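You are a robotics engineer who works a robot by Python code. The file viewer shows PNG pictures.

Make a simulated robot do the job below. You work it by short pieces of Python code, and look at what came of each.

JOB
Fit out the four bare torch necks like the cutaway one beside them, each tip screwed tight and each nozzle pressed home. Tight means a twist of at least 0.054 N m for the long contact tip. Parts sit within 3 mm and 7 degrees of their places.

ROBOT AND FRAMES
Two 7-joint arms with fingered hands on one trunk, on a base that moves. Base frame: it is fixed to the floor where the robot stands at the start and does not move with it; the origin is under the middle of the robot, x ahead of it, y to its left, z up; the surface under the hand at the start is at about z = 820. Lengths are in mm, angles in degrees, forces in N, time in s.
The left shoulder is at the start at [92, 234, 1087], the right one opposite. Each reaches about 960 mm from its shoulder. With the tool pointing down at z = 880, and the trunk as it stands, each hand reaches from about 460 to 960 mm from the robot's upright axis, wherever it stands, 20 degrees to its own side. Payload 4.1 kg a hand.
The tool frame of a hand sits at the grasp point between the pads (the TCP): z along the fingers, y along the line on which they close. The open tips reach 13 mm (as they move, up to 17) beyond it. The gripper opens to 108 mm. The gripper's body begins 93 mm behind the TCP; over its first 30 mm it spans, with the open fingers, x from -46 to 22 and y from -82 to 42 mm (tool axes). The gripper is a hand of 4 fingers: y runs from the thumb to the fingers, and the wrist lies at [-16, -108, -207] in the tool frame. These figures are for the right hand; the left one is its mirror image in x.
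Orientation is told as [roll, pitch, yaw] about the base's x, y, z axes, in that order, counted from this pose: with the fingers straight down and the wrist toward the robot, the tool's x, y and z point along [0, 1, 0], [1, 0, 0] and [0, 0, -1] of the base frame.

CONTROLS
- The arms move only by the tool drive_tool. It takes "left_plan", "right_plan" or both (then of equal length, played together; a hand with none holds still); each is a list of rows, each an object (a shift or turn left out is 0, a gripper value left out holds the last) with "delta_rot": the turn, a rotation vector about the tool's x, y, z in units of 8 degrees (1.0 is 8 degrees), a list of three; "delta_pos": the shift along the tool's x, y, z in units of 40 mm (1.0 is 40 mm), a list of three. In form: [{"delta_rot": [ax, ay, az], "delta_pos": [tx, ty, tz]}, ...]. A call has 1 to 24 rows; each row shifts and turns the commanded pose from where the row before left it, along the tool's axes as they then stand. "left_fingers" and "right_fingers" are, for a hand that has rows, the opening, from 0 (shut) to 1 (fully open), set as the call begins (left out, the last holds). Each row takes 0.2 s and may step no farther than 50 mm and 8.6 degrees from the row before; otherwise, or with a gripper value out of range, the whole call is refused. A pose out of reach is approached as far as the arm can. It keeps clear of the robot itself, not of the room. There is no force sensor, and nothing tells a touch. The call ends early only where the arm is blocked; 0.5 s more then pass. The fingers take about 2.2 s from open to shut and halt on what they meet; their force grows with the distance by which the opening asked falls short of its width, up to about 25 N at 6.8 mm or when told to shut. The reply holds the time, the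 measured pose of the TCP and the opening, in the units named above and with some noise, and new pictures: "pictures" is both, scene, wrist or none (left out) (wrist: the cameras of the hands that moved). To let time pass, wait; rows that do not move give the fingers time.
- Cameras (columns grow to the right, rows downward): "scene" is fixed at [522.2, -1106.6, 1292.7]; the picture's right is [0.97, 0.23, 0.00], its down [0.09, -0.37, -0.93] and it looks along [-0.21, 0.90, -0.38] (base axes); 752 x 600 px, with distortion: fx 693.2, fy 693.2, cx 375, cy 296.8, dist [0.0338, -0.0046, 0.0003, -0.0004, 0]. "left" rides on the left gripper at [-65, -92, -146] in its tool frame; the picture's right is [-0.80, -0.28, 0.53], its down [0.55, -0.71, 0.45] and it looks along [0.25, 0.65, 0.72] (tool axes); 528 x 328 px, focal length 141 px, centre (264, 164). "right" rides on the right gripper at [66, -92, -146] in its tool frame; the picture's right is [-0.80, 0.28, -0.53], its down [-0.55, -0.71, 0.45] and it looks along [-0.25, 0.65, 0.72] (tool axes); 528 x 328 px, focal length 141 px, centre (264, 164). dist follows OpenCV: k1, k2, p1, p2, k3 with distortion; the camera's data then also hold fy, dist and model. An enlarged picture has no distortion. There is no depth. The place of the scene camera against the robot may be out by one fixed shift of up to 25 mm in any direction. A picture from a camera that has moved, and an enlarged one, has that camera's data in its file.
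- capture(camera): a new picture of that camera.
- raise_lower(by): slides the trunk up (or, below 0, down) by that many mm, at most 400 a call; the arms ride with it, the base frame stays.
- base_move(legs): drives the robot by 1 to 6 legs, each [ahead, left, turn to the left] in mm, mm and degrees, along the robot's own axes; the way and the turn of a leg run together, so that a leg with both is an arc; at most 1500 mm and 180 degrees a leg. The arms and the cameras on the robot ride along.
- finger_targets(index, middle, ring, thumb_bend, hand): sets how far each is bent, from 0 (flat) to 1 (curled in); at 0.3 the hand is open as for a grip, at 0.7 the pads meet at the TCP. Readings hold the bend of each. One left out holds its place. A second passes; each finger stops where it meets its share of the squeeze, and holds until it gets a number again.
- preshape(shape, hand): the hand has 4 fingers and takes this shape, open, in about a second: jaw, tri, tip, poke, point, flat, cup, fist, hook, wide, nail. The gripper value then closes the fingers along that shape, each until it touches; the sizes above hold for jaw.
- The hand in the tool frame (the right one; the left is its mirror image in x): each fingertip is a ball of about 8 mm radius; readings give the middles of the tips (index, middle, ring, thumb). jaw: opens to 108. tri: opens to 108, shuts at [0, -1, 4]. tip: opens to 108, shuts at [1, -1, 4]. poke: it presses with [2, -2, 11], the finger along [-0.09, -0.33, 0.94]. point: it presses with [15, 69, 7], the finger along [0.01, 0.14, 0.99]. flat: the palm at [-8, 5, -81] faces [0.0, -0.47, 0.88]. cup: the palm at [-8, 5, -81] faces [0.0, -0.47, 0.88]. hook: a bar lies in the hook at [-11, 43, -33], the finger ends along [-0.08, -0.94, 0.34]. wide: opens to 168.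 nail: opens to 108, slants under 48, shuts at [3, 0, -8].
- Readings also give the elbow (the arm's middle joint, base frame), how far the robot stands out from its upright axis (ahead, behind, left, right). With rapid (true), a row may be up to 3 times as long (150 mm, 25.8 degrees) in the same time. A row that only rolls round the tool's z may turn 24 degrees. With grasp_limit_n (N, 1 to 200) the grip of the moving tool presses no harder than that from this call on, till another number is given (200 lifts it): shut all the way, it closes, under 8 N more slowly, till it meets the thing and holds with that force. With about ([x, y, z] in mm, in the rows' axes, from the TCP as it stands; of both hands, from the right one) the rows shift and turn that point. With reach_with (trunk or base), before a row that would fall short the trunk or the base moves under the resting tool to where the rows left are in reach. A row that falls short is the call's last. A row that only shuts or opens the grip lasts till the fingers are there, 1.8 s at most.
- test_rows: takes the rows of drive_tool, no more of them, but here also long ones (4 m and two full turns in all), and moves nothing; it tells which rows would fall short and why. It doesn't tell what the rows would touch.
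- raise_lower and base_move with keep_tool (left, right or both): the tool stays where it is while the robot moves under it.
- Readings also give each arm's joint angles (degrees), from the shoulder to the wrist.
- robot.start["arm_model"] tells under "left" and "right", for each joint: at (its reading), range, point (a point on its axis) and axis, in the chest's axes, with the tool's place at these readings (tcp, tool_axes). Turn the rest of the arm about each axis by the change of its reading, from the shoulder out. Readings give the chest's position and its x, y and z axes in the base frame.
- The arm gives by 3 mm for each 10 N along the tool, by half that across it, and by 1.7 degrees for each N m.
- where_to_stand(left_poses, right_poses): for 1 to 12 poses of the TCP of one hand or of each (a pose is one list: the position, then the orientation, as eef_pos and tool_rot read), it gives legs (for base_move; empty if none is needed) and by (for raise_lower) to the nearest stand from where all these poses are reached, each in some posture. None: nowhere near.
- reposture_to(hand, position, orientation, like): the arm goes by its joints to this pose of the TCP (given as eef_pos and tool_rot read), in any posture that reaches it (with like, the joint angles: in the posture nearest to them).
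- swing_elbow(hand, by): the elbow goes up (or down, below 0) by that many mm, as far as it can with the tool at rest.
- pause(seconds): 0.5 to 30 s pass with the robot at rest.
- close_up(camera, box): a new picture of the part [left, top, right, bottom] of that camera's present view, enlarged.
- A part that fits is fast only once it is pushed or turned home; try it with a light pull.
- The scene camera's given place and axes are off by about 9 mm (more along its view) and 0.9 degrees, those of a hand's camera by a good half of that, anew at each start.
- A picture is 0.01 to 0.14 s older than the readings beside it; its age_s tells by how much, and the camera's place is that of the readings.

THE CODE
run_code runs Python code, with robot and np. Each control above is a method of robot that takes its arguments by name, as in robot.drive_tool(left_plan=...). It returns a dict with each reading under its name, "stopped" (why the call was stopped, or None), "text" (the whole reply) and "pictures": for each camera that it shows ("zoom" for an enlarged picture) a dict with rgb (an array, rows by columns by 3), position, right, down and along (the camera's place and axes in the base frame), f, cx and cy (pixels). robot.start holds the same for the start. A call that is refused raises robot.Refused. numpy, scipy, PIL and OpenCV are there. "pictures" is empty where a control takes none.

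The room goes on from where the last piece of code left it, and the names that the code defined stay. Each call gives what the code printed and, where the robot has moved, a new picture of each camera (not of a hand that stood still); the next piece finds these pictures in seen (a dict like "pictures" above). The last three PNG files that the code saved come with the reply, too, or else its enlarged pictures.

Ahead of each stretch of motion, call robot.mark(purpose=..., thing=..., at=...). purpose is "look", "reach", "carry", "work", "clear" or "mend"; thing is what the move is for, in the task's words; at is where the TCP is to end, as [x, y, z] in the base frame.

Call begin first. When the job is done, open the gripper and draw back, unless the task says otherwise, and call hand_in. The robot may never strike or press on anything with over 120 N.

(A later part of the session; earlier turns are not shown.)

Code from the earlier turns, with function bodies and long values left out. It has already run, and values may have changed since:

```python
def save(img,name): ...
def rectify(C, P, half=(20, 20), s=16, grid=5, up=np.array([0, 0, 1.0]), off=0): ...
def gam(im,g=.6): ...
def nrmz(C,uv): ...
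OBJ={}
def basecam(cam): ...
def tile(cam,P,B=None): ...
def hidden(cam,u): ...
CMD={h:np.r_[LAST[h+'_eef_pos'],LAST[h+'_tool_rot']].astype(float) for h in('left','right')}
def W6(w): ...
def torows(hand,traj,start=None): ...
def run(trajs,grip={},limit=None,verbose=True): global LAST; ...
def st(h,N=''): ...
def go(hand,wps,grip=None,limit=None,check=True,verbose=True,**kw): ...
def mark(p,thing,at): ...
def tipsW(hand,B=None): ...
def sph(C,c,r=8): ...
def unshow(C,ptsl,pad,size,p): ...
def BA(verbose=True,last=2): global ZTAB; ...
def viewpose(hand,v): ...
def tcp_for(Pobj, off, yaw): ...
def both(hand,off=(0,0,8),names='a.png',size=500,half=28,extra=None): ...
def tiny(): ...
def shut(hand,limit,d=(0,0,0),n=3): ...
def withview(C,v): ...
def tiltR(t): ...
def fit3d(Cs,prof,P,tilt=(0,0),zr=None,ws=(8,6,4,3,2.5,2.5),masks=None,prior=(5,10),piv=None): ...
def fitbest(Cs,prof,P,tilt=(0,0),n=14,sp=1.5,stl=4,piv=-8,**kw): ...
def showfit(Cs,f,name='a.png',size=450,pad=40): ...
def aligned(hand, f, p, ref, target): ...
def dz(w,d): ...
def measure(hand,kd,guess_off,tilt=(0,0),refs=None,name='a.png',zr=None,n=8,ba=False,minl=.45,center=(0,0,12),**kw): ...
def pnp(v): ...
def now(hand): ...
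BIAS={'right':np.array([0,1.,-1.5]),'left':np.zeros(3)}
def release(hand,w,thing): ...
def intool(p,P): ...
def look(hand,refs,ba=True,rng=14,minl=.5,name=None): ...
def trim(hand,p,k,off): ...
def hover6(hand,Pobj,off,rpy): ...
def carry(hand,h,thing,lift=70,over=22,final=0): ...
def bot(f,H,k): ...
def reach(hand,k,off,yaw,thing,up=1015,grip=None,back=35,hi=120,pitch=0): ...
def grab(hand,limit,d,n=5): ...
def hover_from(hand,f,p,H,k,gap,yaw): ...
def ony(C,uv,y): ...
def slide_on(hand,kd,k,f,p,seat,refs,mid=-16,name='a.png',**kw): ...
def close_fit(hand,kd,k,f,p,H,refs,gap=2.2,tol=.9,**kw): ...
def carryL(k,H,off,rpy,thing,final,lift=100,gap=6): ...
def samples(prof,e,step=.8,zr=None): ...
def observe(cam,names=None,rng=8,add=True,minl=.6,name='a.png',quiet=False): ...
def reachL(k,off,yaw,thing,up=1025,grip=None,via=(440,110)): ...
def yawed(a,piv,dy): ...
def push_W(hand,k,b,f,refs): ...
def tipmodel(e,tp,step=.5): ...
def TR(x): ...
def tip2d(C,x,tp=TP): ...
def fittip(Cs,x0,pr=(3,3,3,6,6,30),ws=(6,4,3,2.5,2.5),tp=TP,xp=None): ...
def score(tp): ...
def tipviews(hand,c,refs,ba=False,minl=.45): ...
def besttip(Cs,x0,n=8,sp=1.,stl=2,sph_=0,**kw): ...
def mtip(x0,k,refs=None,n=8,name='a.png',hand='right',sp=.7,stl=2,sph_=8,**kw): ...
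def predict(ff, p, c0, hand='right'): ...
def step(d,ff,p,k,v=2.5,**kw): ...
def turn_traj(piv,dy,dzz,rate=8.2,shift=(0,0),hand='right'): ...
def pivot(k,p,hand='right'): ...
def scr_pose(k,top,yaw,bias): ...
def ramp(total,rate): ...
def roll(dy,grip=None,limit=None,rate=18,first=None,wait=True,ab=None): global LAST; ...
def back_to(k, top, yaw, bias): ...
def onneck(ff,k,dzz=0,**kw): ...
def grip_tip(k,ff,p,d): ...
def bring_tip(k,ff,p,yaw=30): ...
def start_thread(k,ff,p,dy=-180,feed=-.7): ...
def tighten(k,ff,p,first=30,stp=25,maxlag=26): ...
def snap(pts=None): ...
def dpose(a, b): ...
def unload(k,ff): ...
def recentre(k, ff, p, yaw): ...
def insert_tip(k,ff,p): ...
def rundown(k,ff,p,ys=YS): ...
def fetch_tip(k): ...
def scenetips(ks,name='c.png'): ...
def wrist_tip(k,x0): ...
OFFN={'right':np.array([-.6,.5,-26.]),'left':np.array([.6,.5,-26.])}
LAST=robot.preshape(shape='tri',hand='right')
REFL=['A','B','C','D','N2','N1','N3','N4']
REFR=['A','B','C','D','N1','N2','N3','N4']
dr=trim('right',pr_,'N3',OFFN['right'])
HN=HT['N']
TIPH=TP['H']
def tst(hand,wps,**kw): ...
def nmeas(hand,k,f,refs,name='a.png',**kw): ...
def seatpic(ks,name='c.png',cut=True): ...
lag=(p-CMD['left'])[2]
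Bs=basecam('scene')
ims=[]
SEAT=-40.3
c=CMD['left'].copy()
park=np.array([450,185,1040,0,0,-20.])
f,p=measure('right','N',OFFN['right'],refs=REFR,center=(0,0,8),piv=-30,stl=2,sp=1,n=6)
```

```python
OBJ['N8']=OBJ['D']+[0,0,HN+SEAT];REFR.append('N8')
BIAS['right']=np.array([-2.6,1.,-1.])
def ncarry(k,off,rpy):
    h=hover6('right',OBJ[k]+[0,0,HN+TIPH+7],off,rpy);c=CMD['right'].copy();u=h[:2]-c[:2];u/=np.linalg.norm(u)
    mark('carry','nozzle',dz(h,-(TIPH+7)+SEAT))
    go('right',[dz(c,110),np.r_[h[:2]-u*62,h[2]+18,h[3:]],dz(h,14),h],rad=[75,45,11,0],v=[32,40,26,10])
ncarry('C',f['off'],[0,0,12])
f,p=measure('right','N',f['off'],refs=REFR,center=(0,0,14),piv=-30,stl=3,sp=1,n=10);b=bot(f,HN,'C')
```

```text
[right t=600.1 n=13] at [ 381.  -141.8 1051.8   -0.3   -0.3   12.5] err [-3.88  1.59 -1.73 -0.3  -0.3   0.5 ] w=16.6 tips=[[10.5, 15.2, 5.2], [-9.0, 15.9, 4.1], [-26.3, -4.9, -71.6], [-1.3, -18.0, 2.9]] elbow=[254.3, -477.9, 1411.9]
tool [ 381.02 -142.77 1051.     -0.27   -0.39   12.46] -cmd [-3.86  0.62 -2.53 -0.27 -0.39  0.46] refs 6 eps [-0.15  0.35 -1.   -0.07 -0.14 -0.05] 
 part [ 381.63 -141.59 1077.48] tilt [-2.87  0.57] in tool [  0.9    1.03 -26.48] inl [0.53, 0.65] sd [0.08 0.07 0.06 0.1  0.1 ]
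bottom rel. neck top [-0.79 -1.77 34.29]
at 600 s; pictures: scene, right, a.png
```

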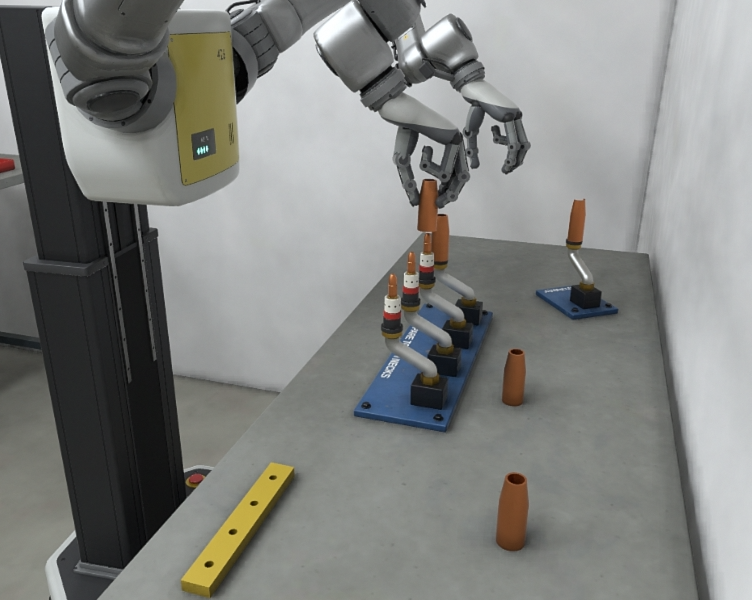

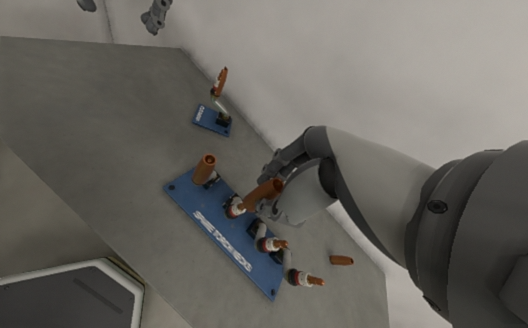

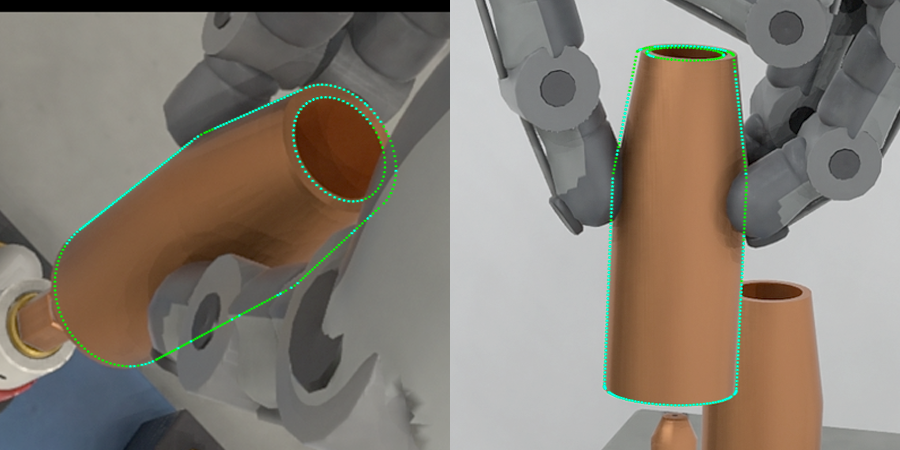

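```python
a=aligned('right',f,p,[0,0,-HN],OBJ['C'])
go('right',[dz(a,24),dz(a,1.5)],v=[9,10],rad=6)
f,p,b=nmeas('right','C',f,REFR)
```

```text
[right t=601.6 n=5] at [ 380.7 -143.1 1019.5    2.3   -1.3   12.4] err [-4.52  0.78 -1.3  -0.39 -0.14  0.43] w=16.6 tips=[[10.5, 15.2, 5.2], [-9.0, 15.9, 4.1], [-26.3, -4.9, -71.6], [-1.3, -18.0, 2.9]] elbow=[263.4, -478.9, 1391.8]
tool [ 380.95 -143.07 1018.56    2.25   -1.29   12.37] -cmd [-4.26  0.81 -2.24 -0.45 -0.13  0.39] refs 6 eps [ 0.09  0.31 -0.99 -0.1  -0.15 -0.06] 
 part [ 381.51 -143.07 1045.08] tilt [-0.29  0.42] in tool [  0.92   1.14 -26.49] inl [0.49, 0.7] sd [0.07 0.08 0.06 0.11 0.09]
bottom rel. neck top [-0.72 -0.03  1.8 ]
at 602 s; pictures: scene, right, a.png
```

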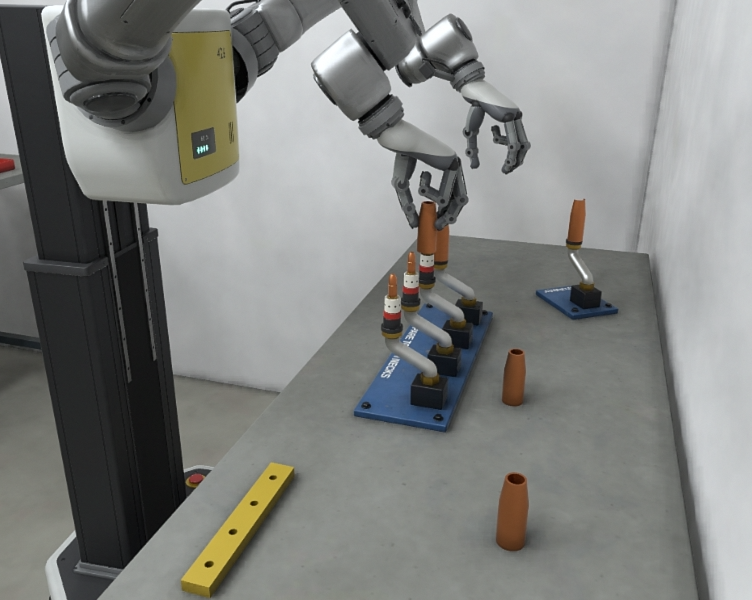

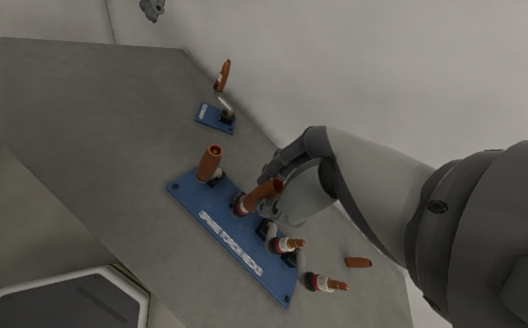

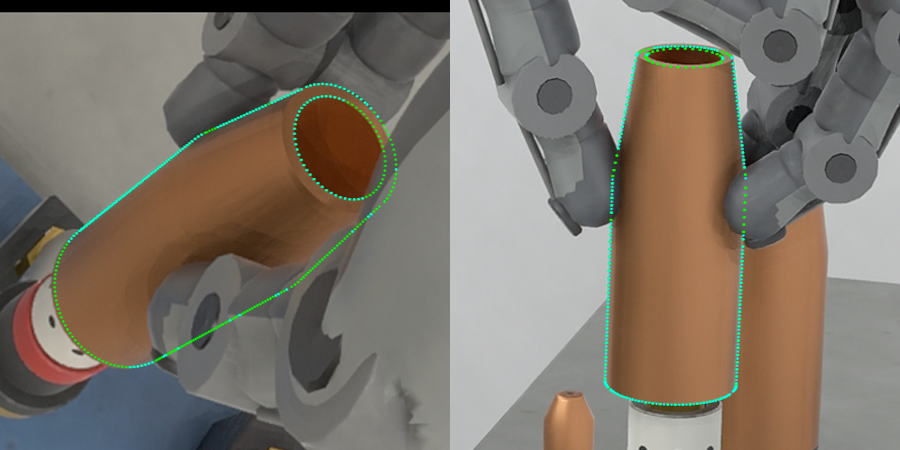

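```python
a=aligned('right',f,p,[0,0,-HN],OBJ['C'])
mark('work','nozzle',dz(a,SEAT))
go('right',[dz(a,.5),dz(a,-16)],v=[3,7],rad=1)
f,p,b=nmeas('right','C',f,REFR,name='b.png')
if np.hypot(*b[:2])<1.3 and abs(b[2]+16)<2.5:
    free=(p-CMD['right'])[2]
    a=aligned('right',f,p,[0,0,-HN],OBJ['C'])
    go('right',[dz(a,-33)],v=5)
    f,p,b=nmeas('right','C',f,REFR)
```

```text
[right t=602.9 n=4] at [ 381.  -143.5 1001.9    2.6   -1.9   12.5] err [-4.6   0.58 -1.1  -0.29 -0.27  0.53] w=16.4 tips=[[8.5, 14.9, 4.0], [-9.0, 15.9, 4.1], [-26.3, -4.9, -71.6], [-2.1, -18.8, 3.4]] elbow=[272.4, -479.9, 1377.6]
tool [ 381.17 -144.4  1000.59    2.51   -2.06   12.41] -cmd [-4.43 -0.32 -2.41 -0.38 -0.42  0.44] refs 6 eps [-0.4   1.22 -0.14 -0.02 -0.03 -0.05] 
 part [ 381.57 -145.19 1027.66] tilt [ 0.63 -0.05] in tool [  0.33   1.2  -27.06] inl [0.36, 0.68] sd [0.09 0.1  0.06 0.14 0.11]
bottom rel. neck top [ -0.07  -1.   -15.62]
[right t=604.2 n=4] at [ 381.2 -142.2  985.5    2.    -1.9   12.5] err [-4.51  0.4  -0.12 -0.29 -0.45  0.52] w=16.6 tips=[[8.5, 14.9, 4.0], [-9.0, 15.9, 4.1], [-26.3, -4.9, -71.6], [-2.1, -18.8, 3.4]] elbow=[284.2, -475.7, 1364.5]
tool [ 381.75 -141.91  984.71    2.     -1.92   12.43] -cmd [-3.96  0.69 -0.91 -0.29 -0.47  0.44] refs 6 eps [-0.72 -0.23 -1.45 -0.06 -0.11  0.02] 
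 part [ 381.61 -141.56 1011.81] tilt [-1.41 -0.53] in tool [  1.32   0.85 -27.05] inl [0.5, 0.59] sd [0.07 0.07 0.06 0.12 0.1 ]
bottom rel. neck top [  0.56   0.1  -31.46]
at 604 s; pictures: scene, right, b.png, a.png
```

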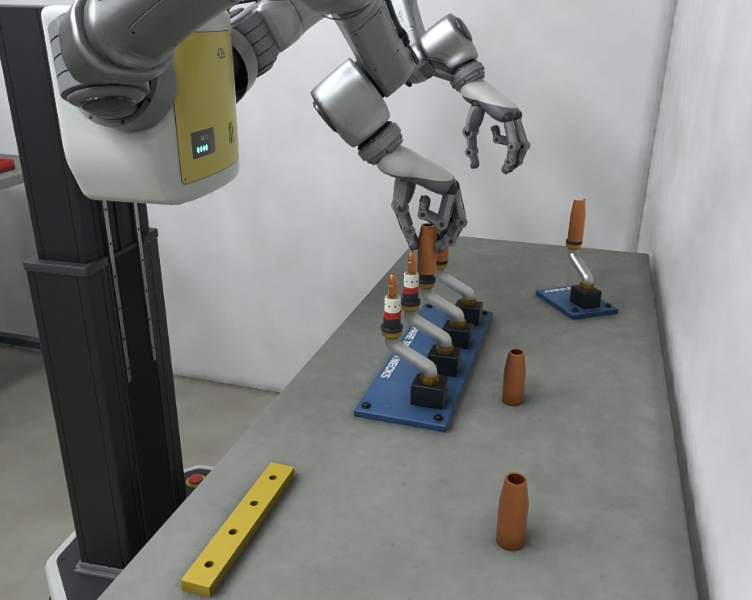

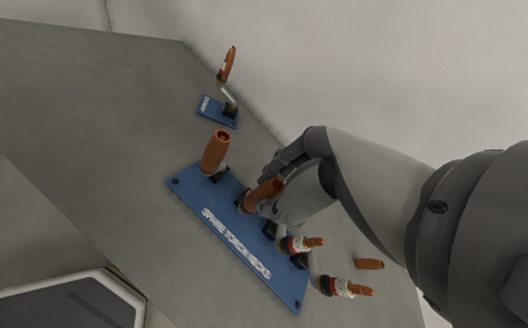

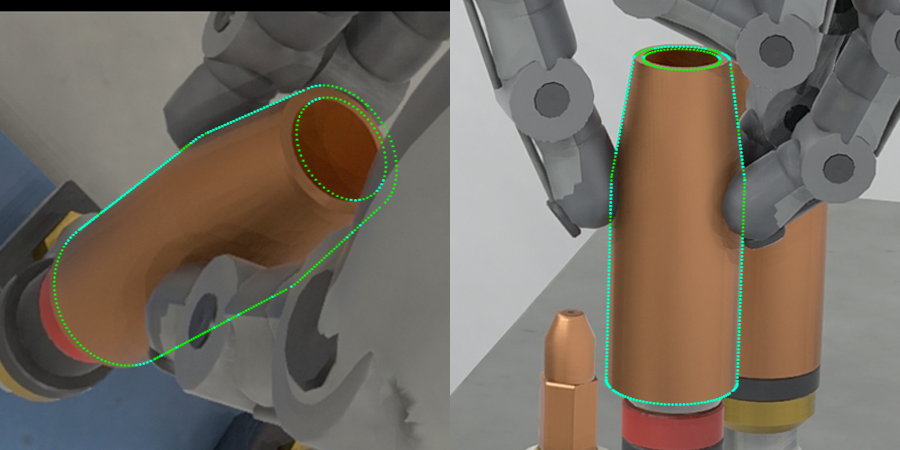

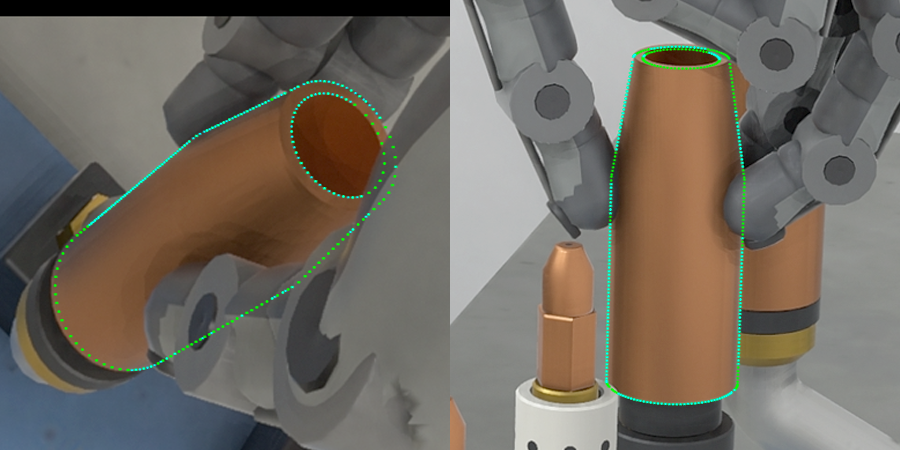

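```python
def npress(k,f,p,free,depth=-52,gain=.7):
    a=aligned('right',f,p,[0,0,-HN],OBJ[k]);c=CMD['right'];a[[0,1,3,4,5]]=c[[0,1,3,4,5]]+gain*(a-c)[[0,1,3,4,5]]
    a[2]+=(p-c)[2]-free;print('shift',a-c)
    mark('work','nozzle',dz(a,SEAT))
    go('right',[dz(a,-38),dz(a,depth)],v=[4,4],rad=2)
    return nmeas('right',k,f,REFR)
f,p,b=npress('C',f,p,-2.)
seatpic('CD')
```

```text
shift [-0.11 -0.83 32.57  1.04  0.16 -0.02]
[right t=605.7 n=5] at [ 382.3 -142.6  973.9    2.8   -1.8   12.5] err [-3.3   0.83  7.71 -0.53 -0.5   0.54] w=18.2 tips=[[10.8, 13.5, 4.2], [-8.5, 16.0, 2.8], [-26.3, -4.9, -71.6], [-2.1, -18.8, 3.4]] elbow=[286.8, -475.6, 1355.9]
tool [ 382.62 -142.46  973.33    2.79   -1.81   12.31] -cmd [-2.98  0.96  7.14 -0.54 -0.51  0.35] refs 6 eps [-0.66 -0.37 -1.05 -0.03 -0.06  0.09] 
 part [ 382.19 -142.61 1002.8 ] tilt [-0.13  0.5 ] in tool [  1.38   0.48 -29.44] inl [0.61, 0.36] sd [0.07 0.07 0.07 0.1  0.09]
bottom rel. neck top [ -0.14   0.63 -40.48]
at 606 s; pictures: scene, right, a.png, c.png
```

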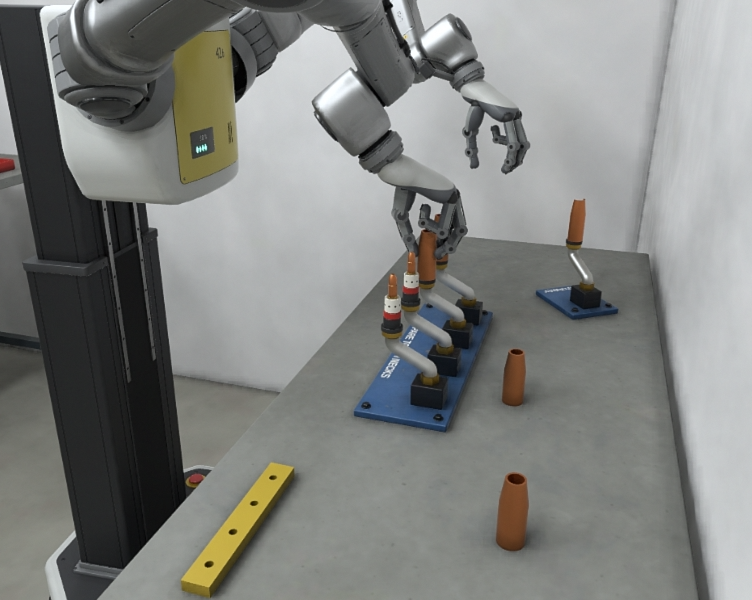

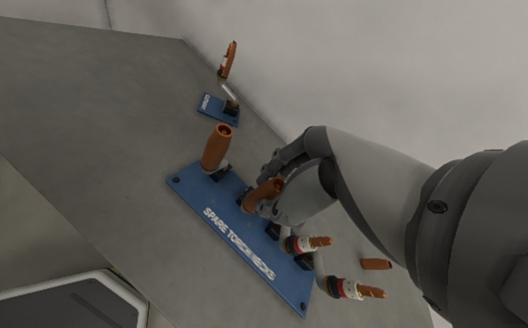

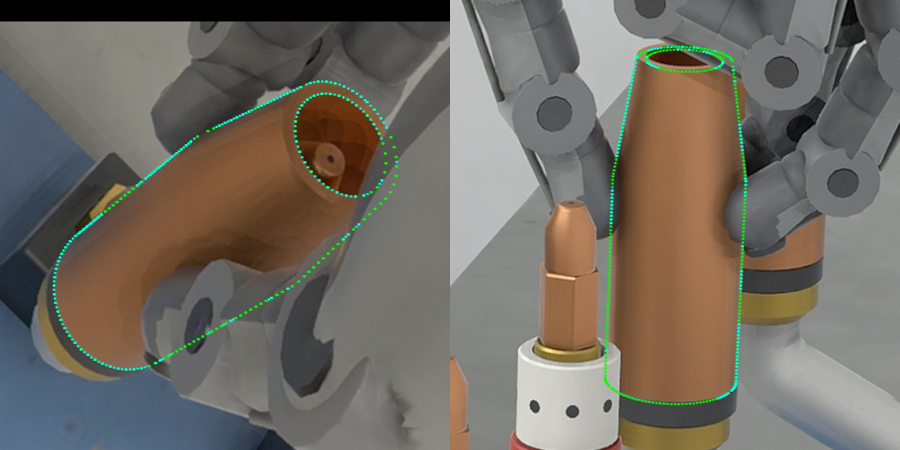

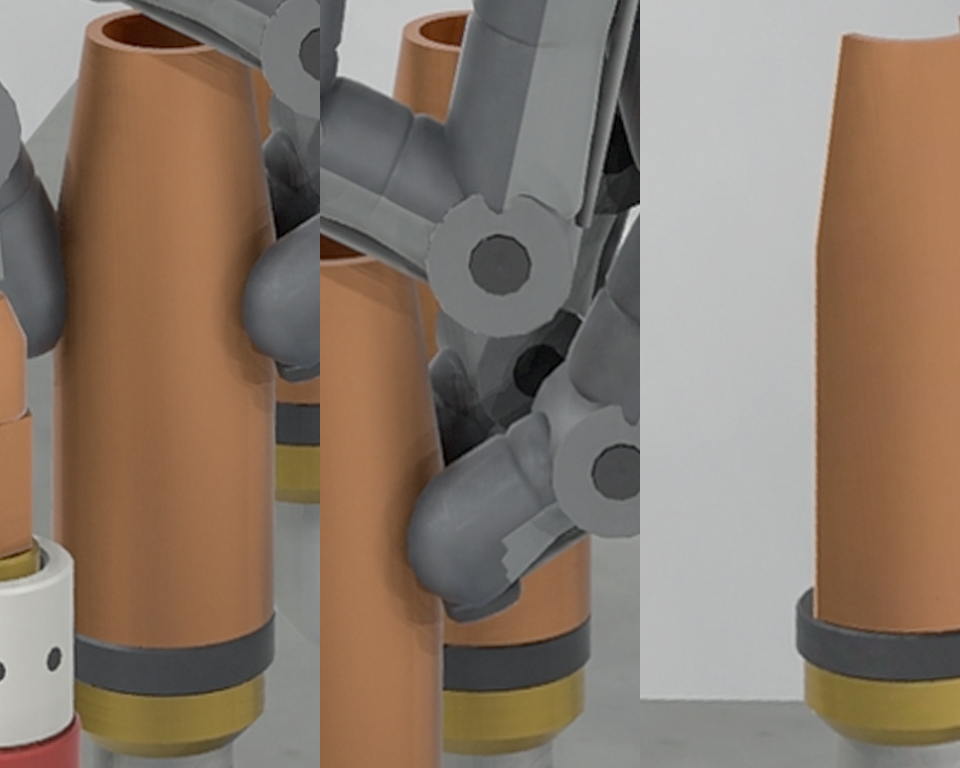

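```python
def npull(k,f,p,free):
    lag=(p-CMD['right'])[2]-free
    go('right',[dz(CMD['right'],lag+3.8)],v=5)
    f,p,b=nmeas('right',k,f,REFR)
    C=tile('scene',OBJ[k]+[0,0,-40]);save(gam(rectify(C,OBJ[k]+[0,0,-42],(18,18),12,grid=0),.55),'c.png')
    return f,p,b
f,p,b=npull('C',f,p,-2.)
```

```text
[right t=606.8 n=3] at [ 381.5 -141.8  976.6    2.8   -1.3   12.4] err [-4.1   1.63 -2.53 -0.53 -0.    0.44] w=17.2 tips=[[10.8, 13.5, 4.2], [-8.5, 16.0, 2.8], [-26.3, -4.9, -71.6], [-2.1, -18.8, 3.4]] elbow=[284.6, -473.6, 1359.7]
tool [ 382.16 -142.8   975.44    2.78   -1.43   12.32] -cmd [-3.44  0.62 -3.68 -0.54 -0.14  0.36] refs 6 eps [ 1.02 -0.6   0.17 -0.06 -0.03  0.04] 
 part [ 382.19 -142.62 1002.86] tilt [-0.17  0.52] in tool [  1.5    0.75 -27.37] inl [0.6, 0.38] sd [0.07 0.07 0.07 0.09 0.09]
bottom rel. neck top [ -0.16   0.57 -40.42]
at 607 s; pictures: scene, a.png, c.png
```

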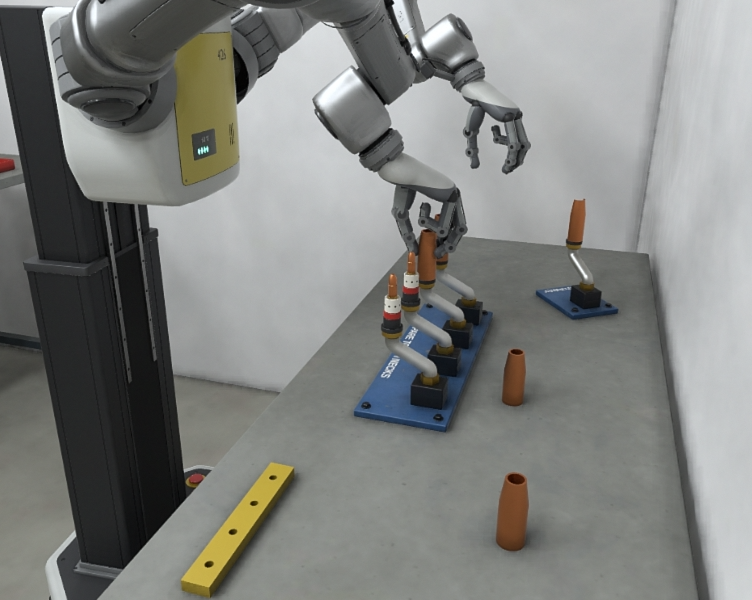

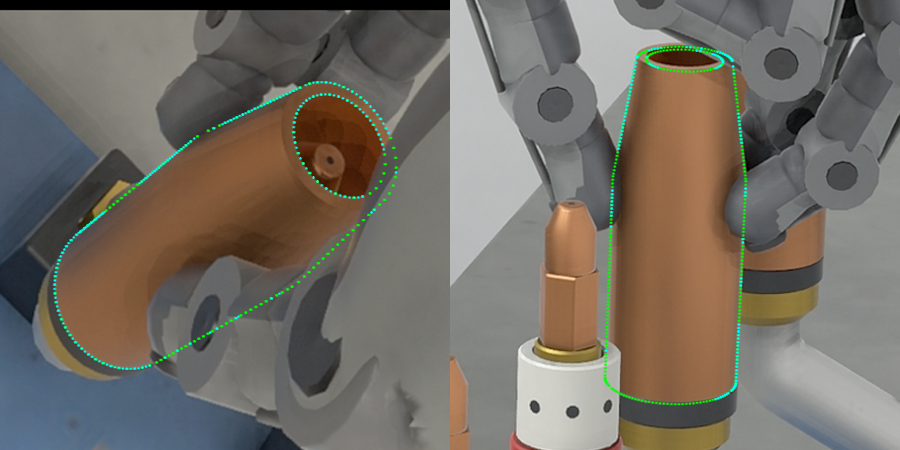

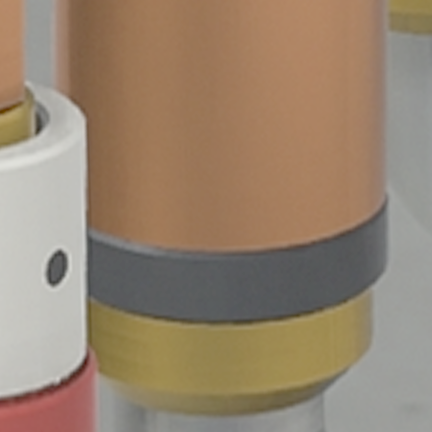

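```python
OBJ['N7']=OBJ['C']+[0,0,HN+SEAT];REFR.append('N7')
release('right',48,'nozzle')
BIAS['right']=np.array([-3.,1.5,0.])
def nreach(k,yaw,up=1062,hi=155,back=30):
    c=CMD['right'].copy();g=hover6('right',OBJ[k],OFFN['right'],[0,0,yaw]);mark('reach','nozzle',g)
    u=g[:2]-c[:2];u/=np.linalg.norm(u)
    go('right',[np.r_[c[:2],up,c[3:]],np.r_[g[:2]-u*back,g[2]+hi,g[3:]],dz(g,65),g],rad=[28,70,25,0],v=[26,42,34,16])
nreach('N2',-4)
pr_=look('right',REFR,ba=False,name='b.png');dr=trim('right',pr_,'N2',OFFN['right'])
both('right',off=(0,0,5),names='c.png',half=45)
```

```text
[right t=612.7 n=15] at [ 521.5 -281.4  865.7    0.    -0.2   -3.3] err [-3.18  2.57 -0.95  0.   -0.2   0.7 ] w=49.4 tips=[[10.2, 31.4, 4.1], [-8.6, 31.9, 4.1], [-27.0, -8.0, -60.2], [-3.4, -33.4, 3.0]] elbow=[277.2, -511.1, 1288.3]
right N1:0.52(0.1,-0.5) N2:0.79(7.5,0.7)
tool [ 523.32 -281.73  866.74   -0.26   -0.27   -3.37] -cmd [-1.35  2.24  0.09 -0.26 -0.27  0.63] eps [-0.46  1.37 -0.37 -0.14 -0.01 -0.02]
N2 in tool [ -1.56  -0.99 -25.91] trim [-1.54 -0.87 -0.1 ]
at 613 s; pictures: scene, right, b.png, c.png
```

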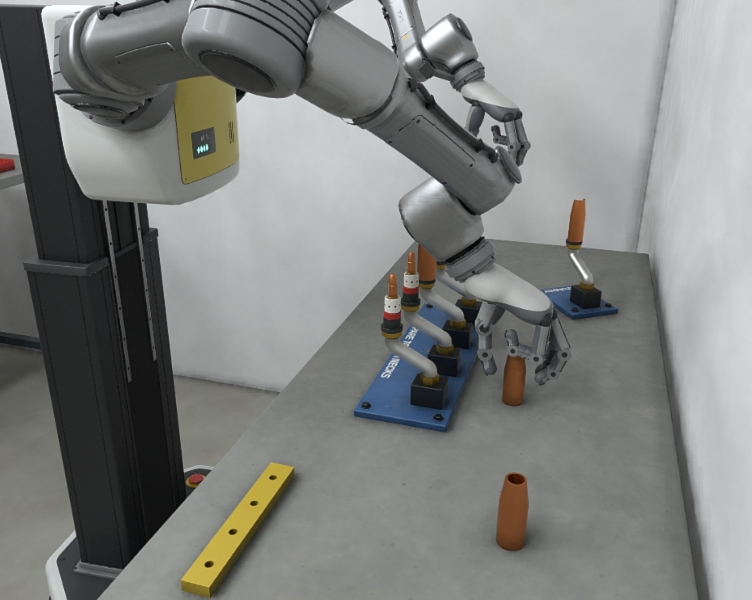

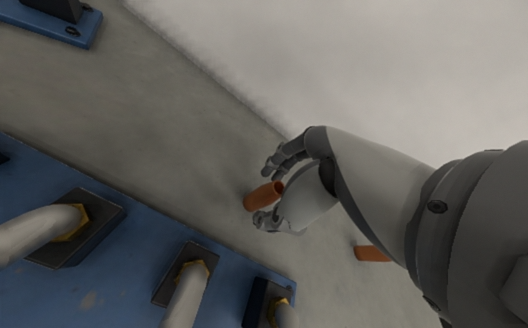

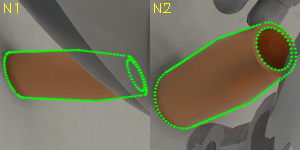

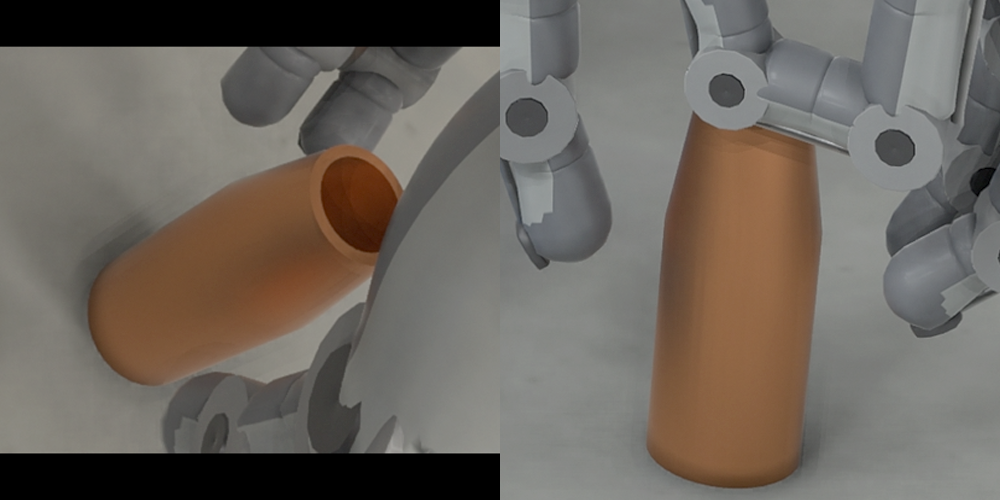

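```python
grab('right',25,np.zeros(3));REFR.remove('N2')
f,p=measure('right','N',OFFN['right'],refs=REFR,center=(0,0,8),piv=-30,stl=2,sp=1,n=6,name='b.png')
assert 14<LAST['right_grip_width']<24 and np.linalg.norm(f['tilt'])<4
BIAS['right']=np.array([-3.6,.7,-2.2]);offh=np.array([.9,1.,f['off'][2]-.4])
ncarry('B',offh,[2.7,-1.2,12])
f,p=measure('right','N',offh,refs=REFR,center=(0,0,14),piv=-30,stl=3,sp=1,n=10);b=bot(f,HN,'B')
```

```text
[right t=614.4 n=1] at [ 521.7 -281.3  866.     0.    -0.2   -3.3] err [-2.98  2.67 -0.65  0.   -0.2   0.7 ] w=21.7 tips=[[9.8, 15.3, 4.7], [-9.4, 16.6, 3.5], [-27.0, -8.0, -60.2], [-1.1, -23.3, 2.8]] elbow=[275.9, -513.9, 1288.9]
tool [ 523.97 -283.04  867.36   -0.12   -0.27   -3.35] -cmd [-0.71  0.94  0.71 -0.12 -0.27  0.65] refs 1 eps [-0.07 -0.02  0.01 -0.   -0.   -0.01] 
 part [ 523.03 -282.41  892.9 ] tilt [-1.97  1.15] in tool [  0.51  -0.85 -25.54] inl [0.23, 0.34] sd [0.12 0.14 0.07 0.17 0.13]
[right t=617.1 n=11] at [ 372.1 -232.3 1055.2    2.3   -1.5   12.6] err [-4.98  1.14  0.43 -0.4  -0.3   0.6 ] w=16.4 tips=[[10.5, 13.3, 4.0], [-10.5, 16.9, 4.3], [-27.9, -4.2, -70.5], [-0.4, -19.2, 2.9]] elbow=[167.3, -569.9, 1396.8]
tool [ 373.72 -232.44 1053.43    2.37   -1.47   12.61] -cmd [-3.36  0.99 -1.35 -0.33 -0.27  0.61] refs 7 eps [ 0.23 -0.31 -1.39 -0.03 -0.01  0.07] 
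 part [ 374.52 -236.24 1079.71] tilt [2.17 0.26] in tool [ -2.79   0.63 -26.42] inl [0.41, 0.67] sd [0.07 0.09 0.06 0.12 0.09]
bottom rel. neck top [ 0.21 -0.57 36.5 ]
at 617 s; pictures: scene, right, b.png, a.png
```

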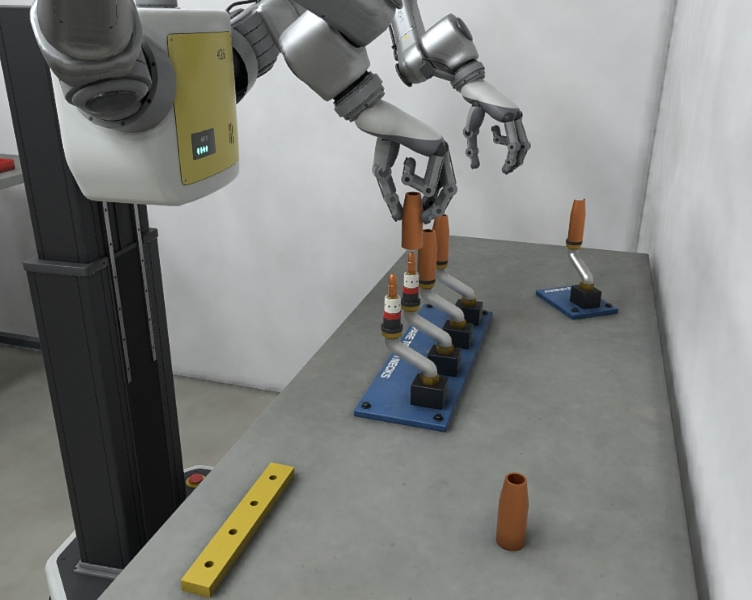

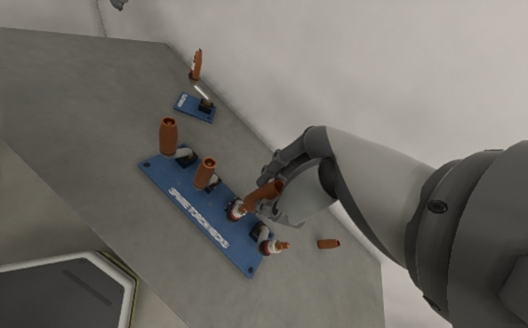

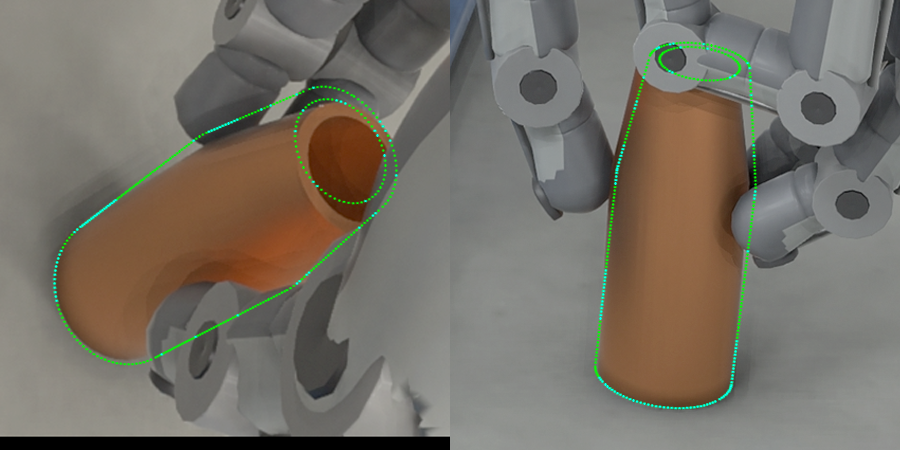

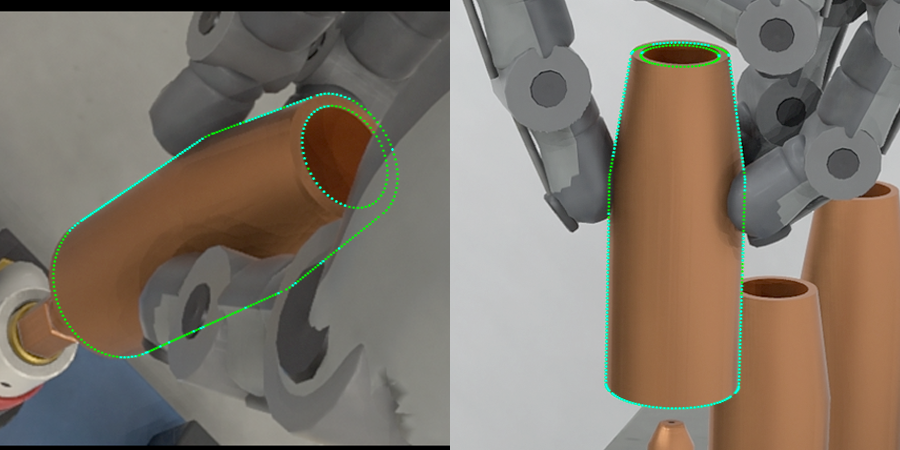

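```python
def nslide(k):
    global f,p,b,free
    a=aligned('right',f,p,[0,0,-HN],OBJ[k])
    go('right',[dz(a,24),dz(a,1.5)],v=[9,10],rad=6)
    f,p,b=nmeas('right',k,f,REFR,name='c.png')
    assert np.hypot(*b[:2])<1.6 and abs(b[2]-1.5)<2.5 and np.linalg.norm(f['tilt'])<2
    a=aligned('right',f,p,[0,0,-HN],OBJ[k]);mark('work','nozzle',dz(a,SEAT))
    go('right',[dz(a,.5),dz(a,-16)],v=[3,7],rad=1)
    f,p,b=nmeas('right',k,f,REFR,name='b.png')
    assert np.hypot(*b[:2])<1.3 and abs(b[2]+16)<2.5 and np.linalg.norm(f['tilt'])<2
    free=(p-CMD['right'])[2];c=CMD['right']
    a=aligned('right',f,p,[0,0,-HN],OBJ[k]);a[[0,1,3,4,5]]=c[[0,1,3,4,5]]+.6*(a-c)[[0,1,3,4,5]]
    go('right',[dz(a,-33)],v=5)
    f,p,b=nmeas('right',k,f,REFR)
nslide('B')
```

```text
[right t=618.4 n=4] at [ 372.6 -230.7 1019.7    0.1   -1.4   12.7] err [-4.06  0.45  0.   -0.42 -0.4   0.66] w=16.3 tips=[[9.7, 12.0, 3.5], [-8.8, 17.2, 3.7], [-27.9, -4.2, -70.5], [-0.4, -19.2, 2.9]] elbow=[197.4, -555.4, 1385.0]
tool [ 373.3  -230.24 1019.01    0.02   -1.36   12.65] -cmd [-3.36  0.91 -0.69 -0.5  -0.36  0.61] refs 7 eps [-0.52 -0.34 -0.34 -0.11 -0.12 -0.04] 
 part [ 373.5  -231.24 1045.31] tilt [-1.37 -0.21] in tool [ -1.01   0.6  -26.29] inl [0.26, 0.8] sd [0.06 0.11 0.05 0.14 0.09]
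bottom rel. neck top [-0.23  0.    2.07]
[right t=619.9 n=5] at [ 373.  -231.  1001.3    1.6   -1.    12.7] err [-4.05  1.24 -0.38 -0.31  0.08  0.68] w=16.3 tips=[[9.7, 12.0, 3.5], [-8.8, 17.2, 3.7], [-27.9, -4.2, -70.5], [-0.4, -19.2, 2.9]] elbow=[200.5, -557.4, 1377.8]
tool [ 374.25 -231.75 1000.05    1.55   -1.21   12.64] -cmd [-2.8   0.49 -1.63 -0.36 -0.13  0.63] refs 7 eps [ 0.04  0.3  -0.45 -0.03 -0.1  -0.11] 
 part [ 374.87 -234.99 1026.71] tilt [1.34 0.41] in tool [ -2.58   0.46 -26.74] inl [0.27, 0.78] sd [0.07 0.12 0.06 0.14 0.09]
bottom rel. neck top [  0.37  -0.36 -16.53]
[right t=621.2 n=4] at [ 372.7 -231.2  986.4    0.8   -1.6   12.7] err [-3.94  0.2   1.24 -0.27 -0.45  0.67] w=16.4 tips=[[9.7, 12.0, 3.5], [-8.8, 17.2, 3.7], [-27.9, -4.2, -70.5], [-0.4, -19.2, 2.9]] elbow=[210.7, -553.9, 1366.0]
tool [ 374.03 -230.57  985.29    0.61   -1.68   12.64] -cmd [-2.61  0.83  0.12 -0.46 -0.52  0.61] refs 7 eps [ 0.34 -0.69 -0.32 -0.02 -0.11 -0.01] 
 part [ 374.12 -233.51 1012.07] tilt [ 0.08 -0.35] in tool [ -2.6    0.23 -26.82] inl [0.46, 0.63] sd [0.06 0.08 0.06 0.11 0.09]
bottom rel. neck top [  0.57  -0.45 -31.2 ]
at 621 s; pictures: scene, right, c.png, b.png, a.png
```

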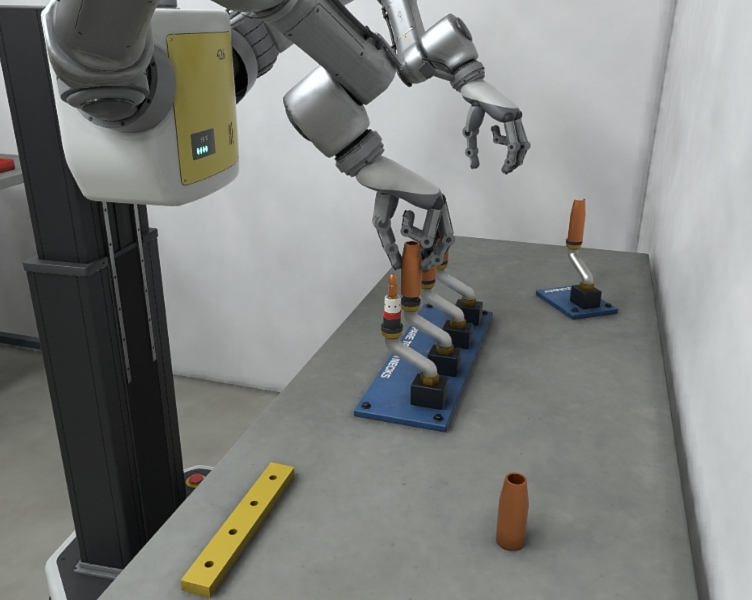

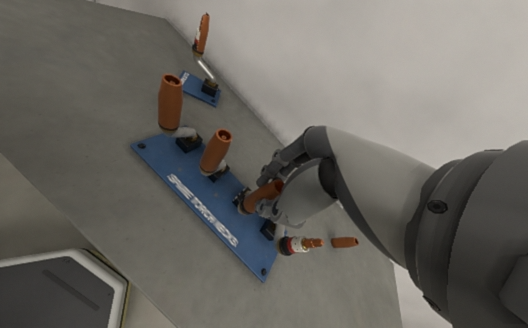

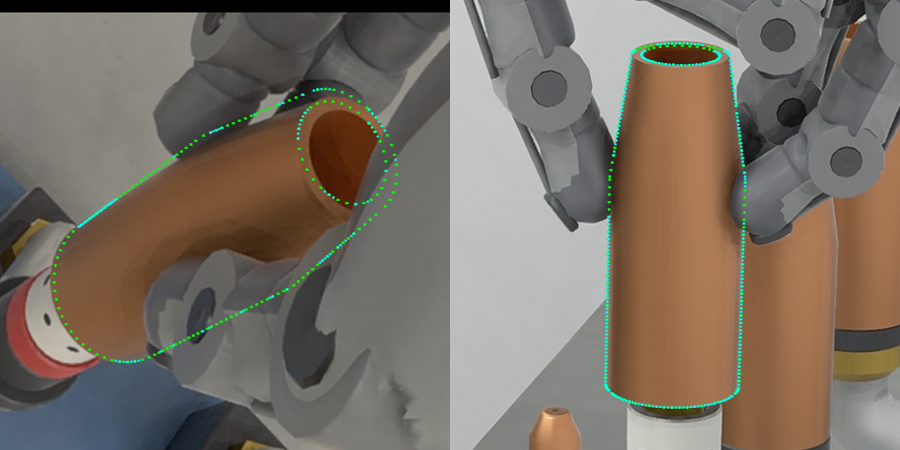

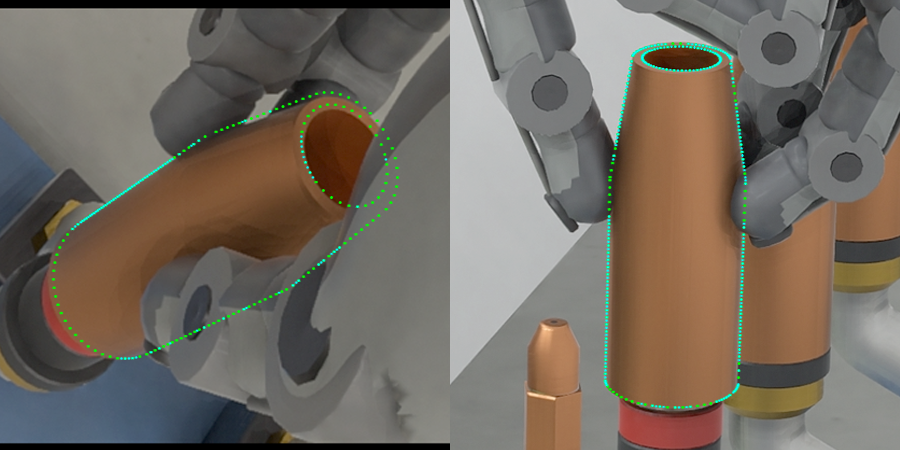

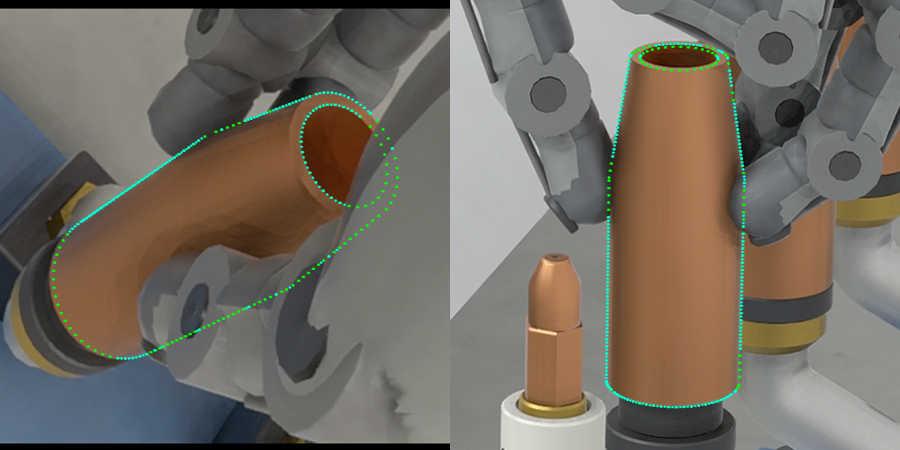

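```python
f,p,b=npress('B',f,p,-1.3,gain=.5)
seatpic('B',name='b.png')
if b[2]<-39.9: f,p,b=npull('B',f,p,-1.3)
```

```text
shift [-0.15  0.26 32.62 -0.    0.18  0.  ]
[right t=622.7 n=5] at [ 373.4 -228.3  974.1    0.6   -1.5   12.9] err [-3.09  2.84  8.32 -0.46 -0.53  0.87] w=17.1 tips=[[8.6, 11.1, 4.1], [-9.1, 17.7, 2.5], [-27.9, -4.2, -70.5], [-0.4, -19.2, 2.9]] elbow=[220.7, -551.9, 1359.0]
tool [ 374.58 -228.82  972.93    0.53   -1.6    12.79] -cmd [-1.91  2.32  7.15 -0.54 -0.63  0.76] refs 7 eps [ 1.01 -0.42 -0.42 -0.1  -0.09  0.02] 
 part [ 374.15 -229.93 1002.61] tilt [-2.75 -0.43] in tool [ -0.71   0.17 -29.69] inl [0.27, 0.67] sd [0.07 0.14 0.06 0.16 0.1 ]
bottom rel. neck top [  0.7   -0.41 -40.57]
[right t=623.8 n=3] at [ 374.7 -230.3  975.9    0.7   -1.2   12.8] err [-1.79  0.84 -2.13 -0.36 -0.23  0.77] w=15.8 tips=[[8.3, 12.8, 4.1], [-9.2, 18.1, 3.7], [-27.9, -4.2, -70.5], [-0.4, -19.2, 2.9]] elbow=[215.2, -553.2, 1359.6]
tool [ 374.51 -230.11  975.07    0.65   -1.37   12.72] -cmd [-1.98  1.03 -2.97 -0.41 -0.4   0.68] refs 7 eps [-1.08  0.08 -0.78  0.   -0.07 -0.04] 
 part [ 375.2  -231.8  1003.01] tilt [-0.88  0.54] in tool [ -1.48   0.97 -27.95] inl [0.29, 0.7] sd [0.07 0.14 0.06 0.16 0.1 ]
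bottom rel. neck top [  0.53   0.06 -40.24]
at 624 s; pictures: scene, right, b.png, a.png, c.png
```

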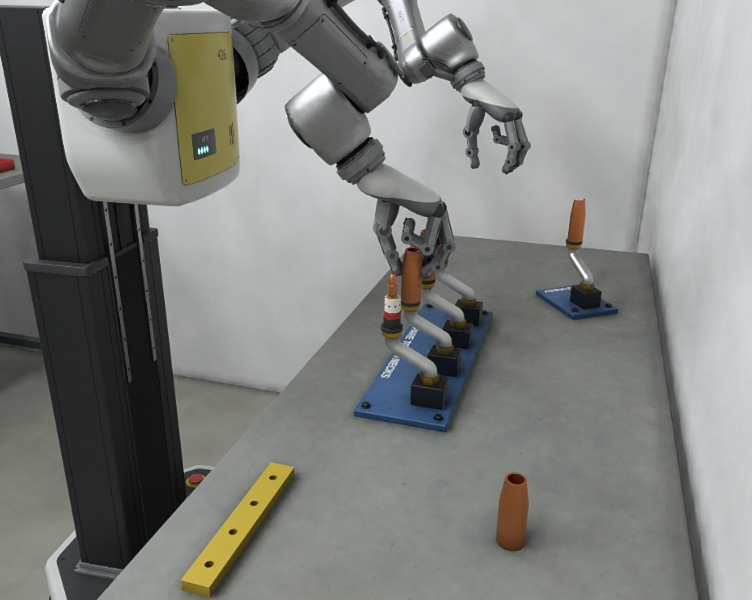

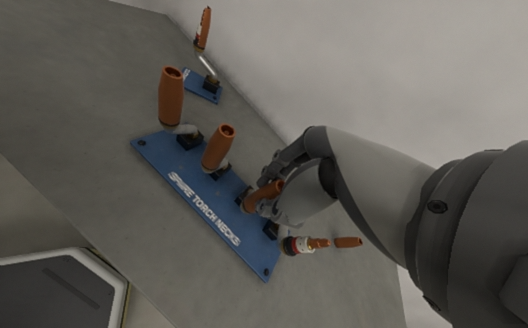

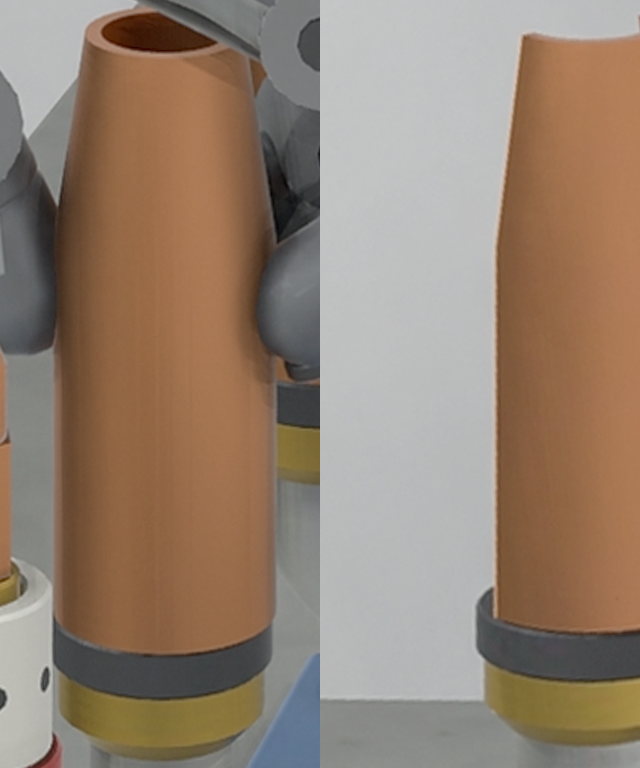

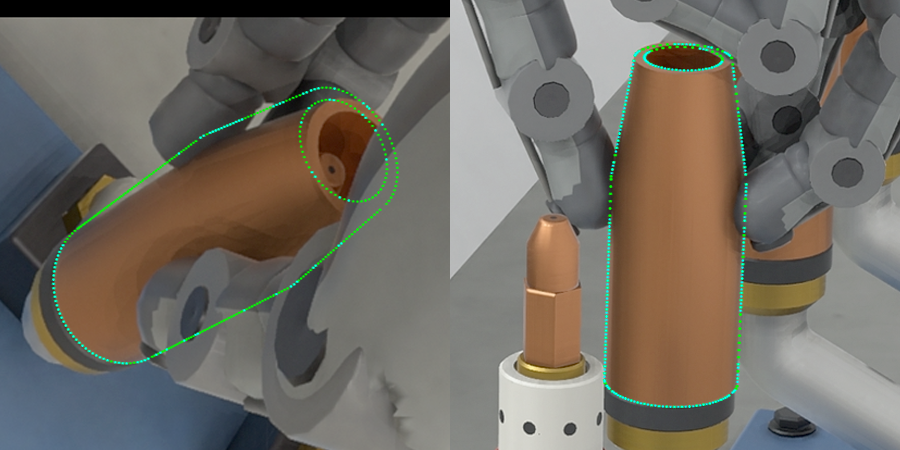

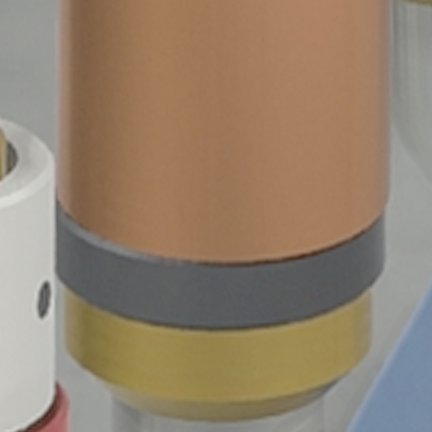

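```python
OBJ['N6']=OBJ['B']+[0,0,HN+SEAT];REFR.append('N6')
release('right',48,'nozzle')
BIAS['right']=np.array([-2.,2.2,0.3]);OFFN['right']=np.array([-.2,-.3,-26.])
nreach('N1',6,up=1066,hi=160,back=40)
pr_=look('right',REFR,ba=False,name='b.png');dr=trim('right',pr_,'N1',OFFN['right'])
both('right',off=(0,0,5),names='c.png',half=45)
```

```text
right hand would fall short: row 13, 14, 16 (row 13: joint 7 at its end (1 is at the shoulder); short by 12.0 mm and 1.0 degrees; another posture of the arm reaches the last pose; with reach_with the robot looks for a place from which the rows are in reach)
Traceback (most recent call last):
  File "code155", line 4, in <module>
    nreach('N1',6,up=1066,hi=160,back=40)
    ~~~~~~^^^^^^^^^^^^^^^^^^^^^^^^^^^^^^^
  File "code151", line 7, in nreach
    go('right',[np.r_[c[:2],up,c[3:]],np.r_[g[:2]-u*back,g[2]+hi,g[3:]],dz(g,65),g],rad=[28,70,25,0],v=[26,42,34,16])
    ~~^^^^^^^^^^^^^^^^^^^^^^^^^^^^^^^^^^^^^^^^^^^^^^^^^^^^^^^^^^^^^^^^^^^^^^^^^^^^^^^^^^^^^^^^^^^^^^^^^^^^^^^^^^^^^^^
  File "code17", line 54, in go
    if not tx.startswith('every'): print(tx);raise RuntimeError('not in reach')
                                             ^^^^^^^^^^^^^^^^^^^^^^^^^^^^^^^^^^
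RuntimeError: not in reach
at 626 s; pictures: scene, right
```

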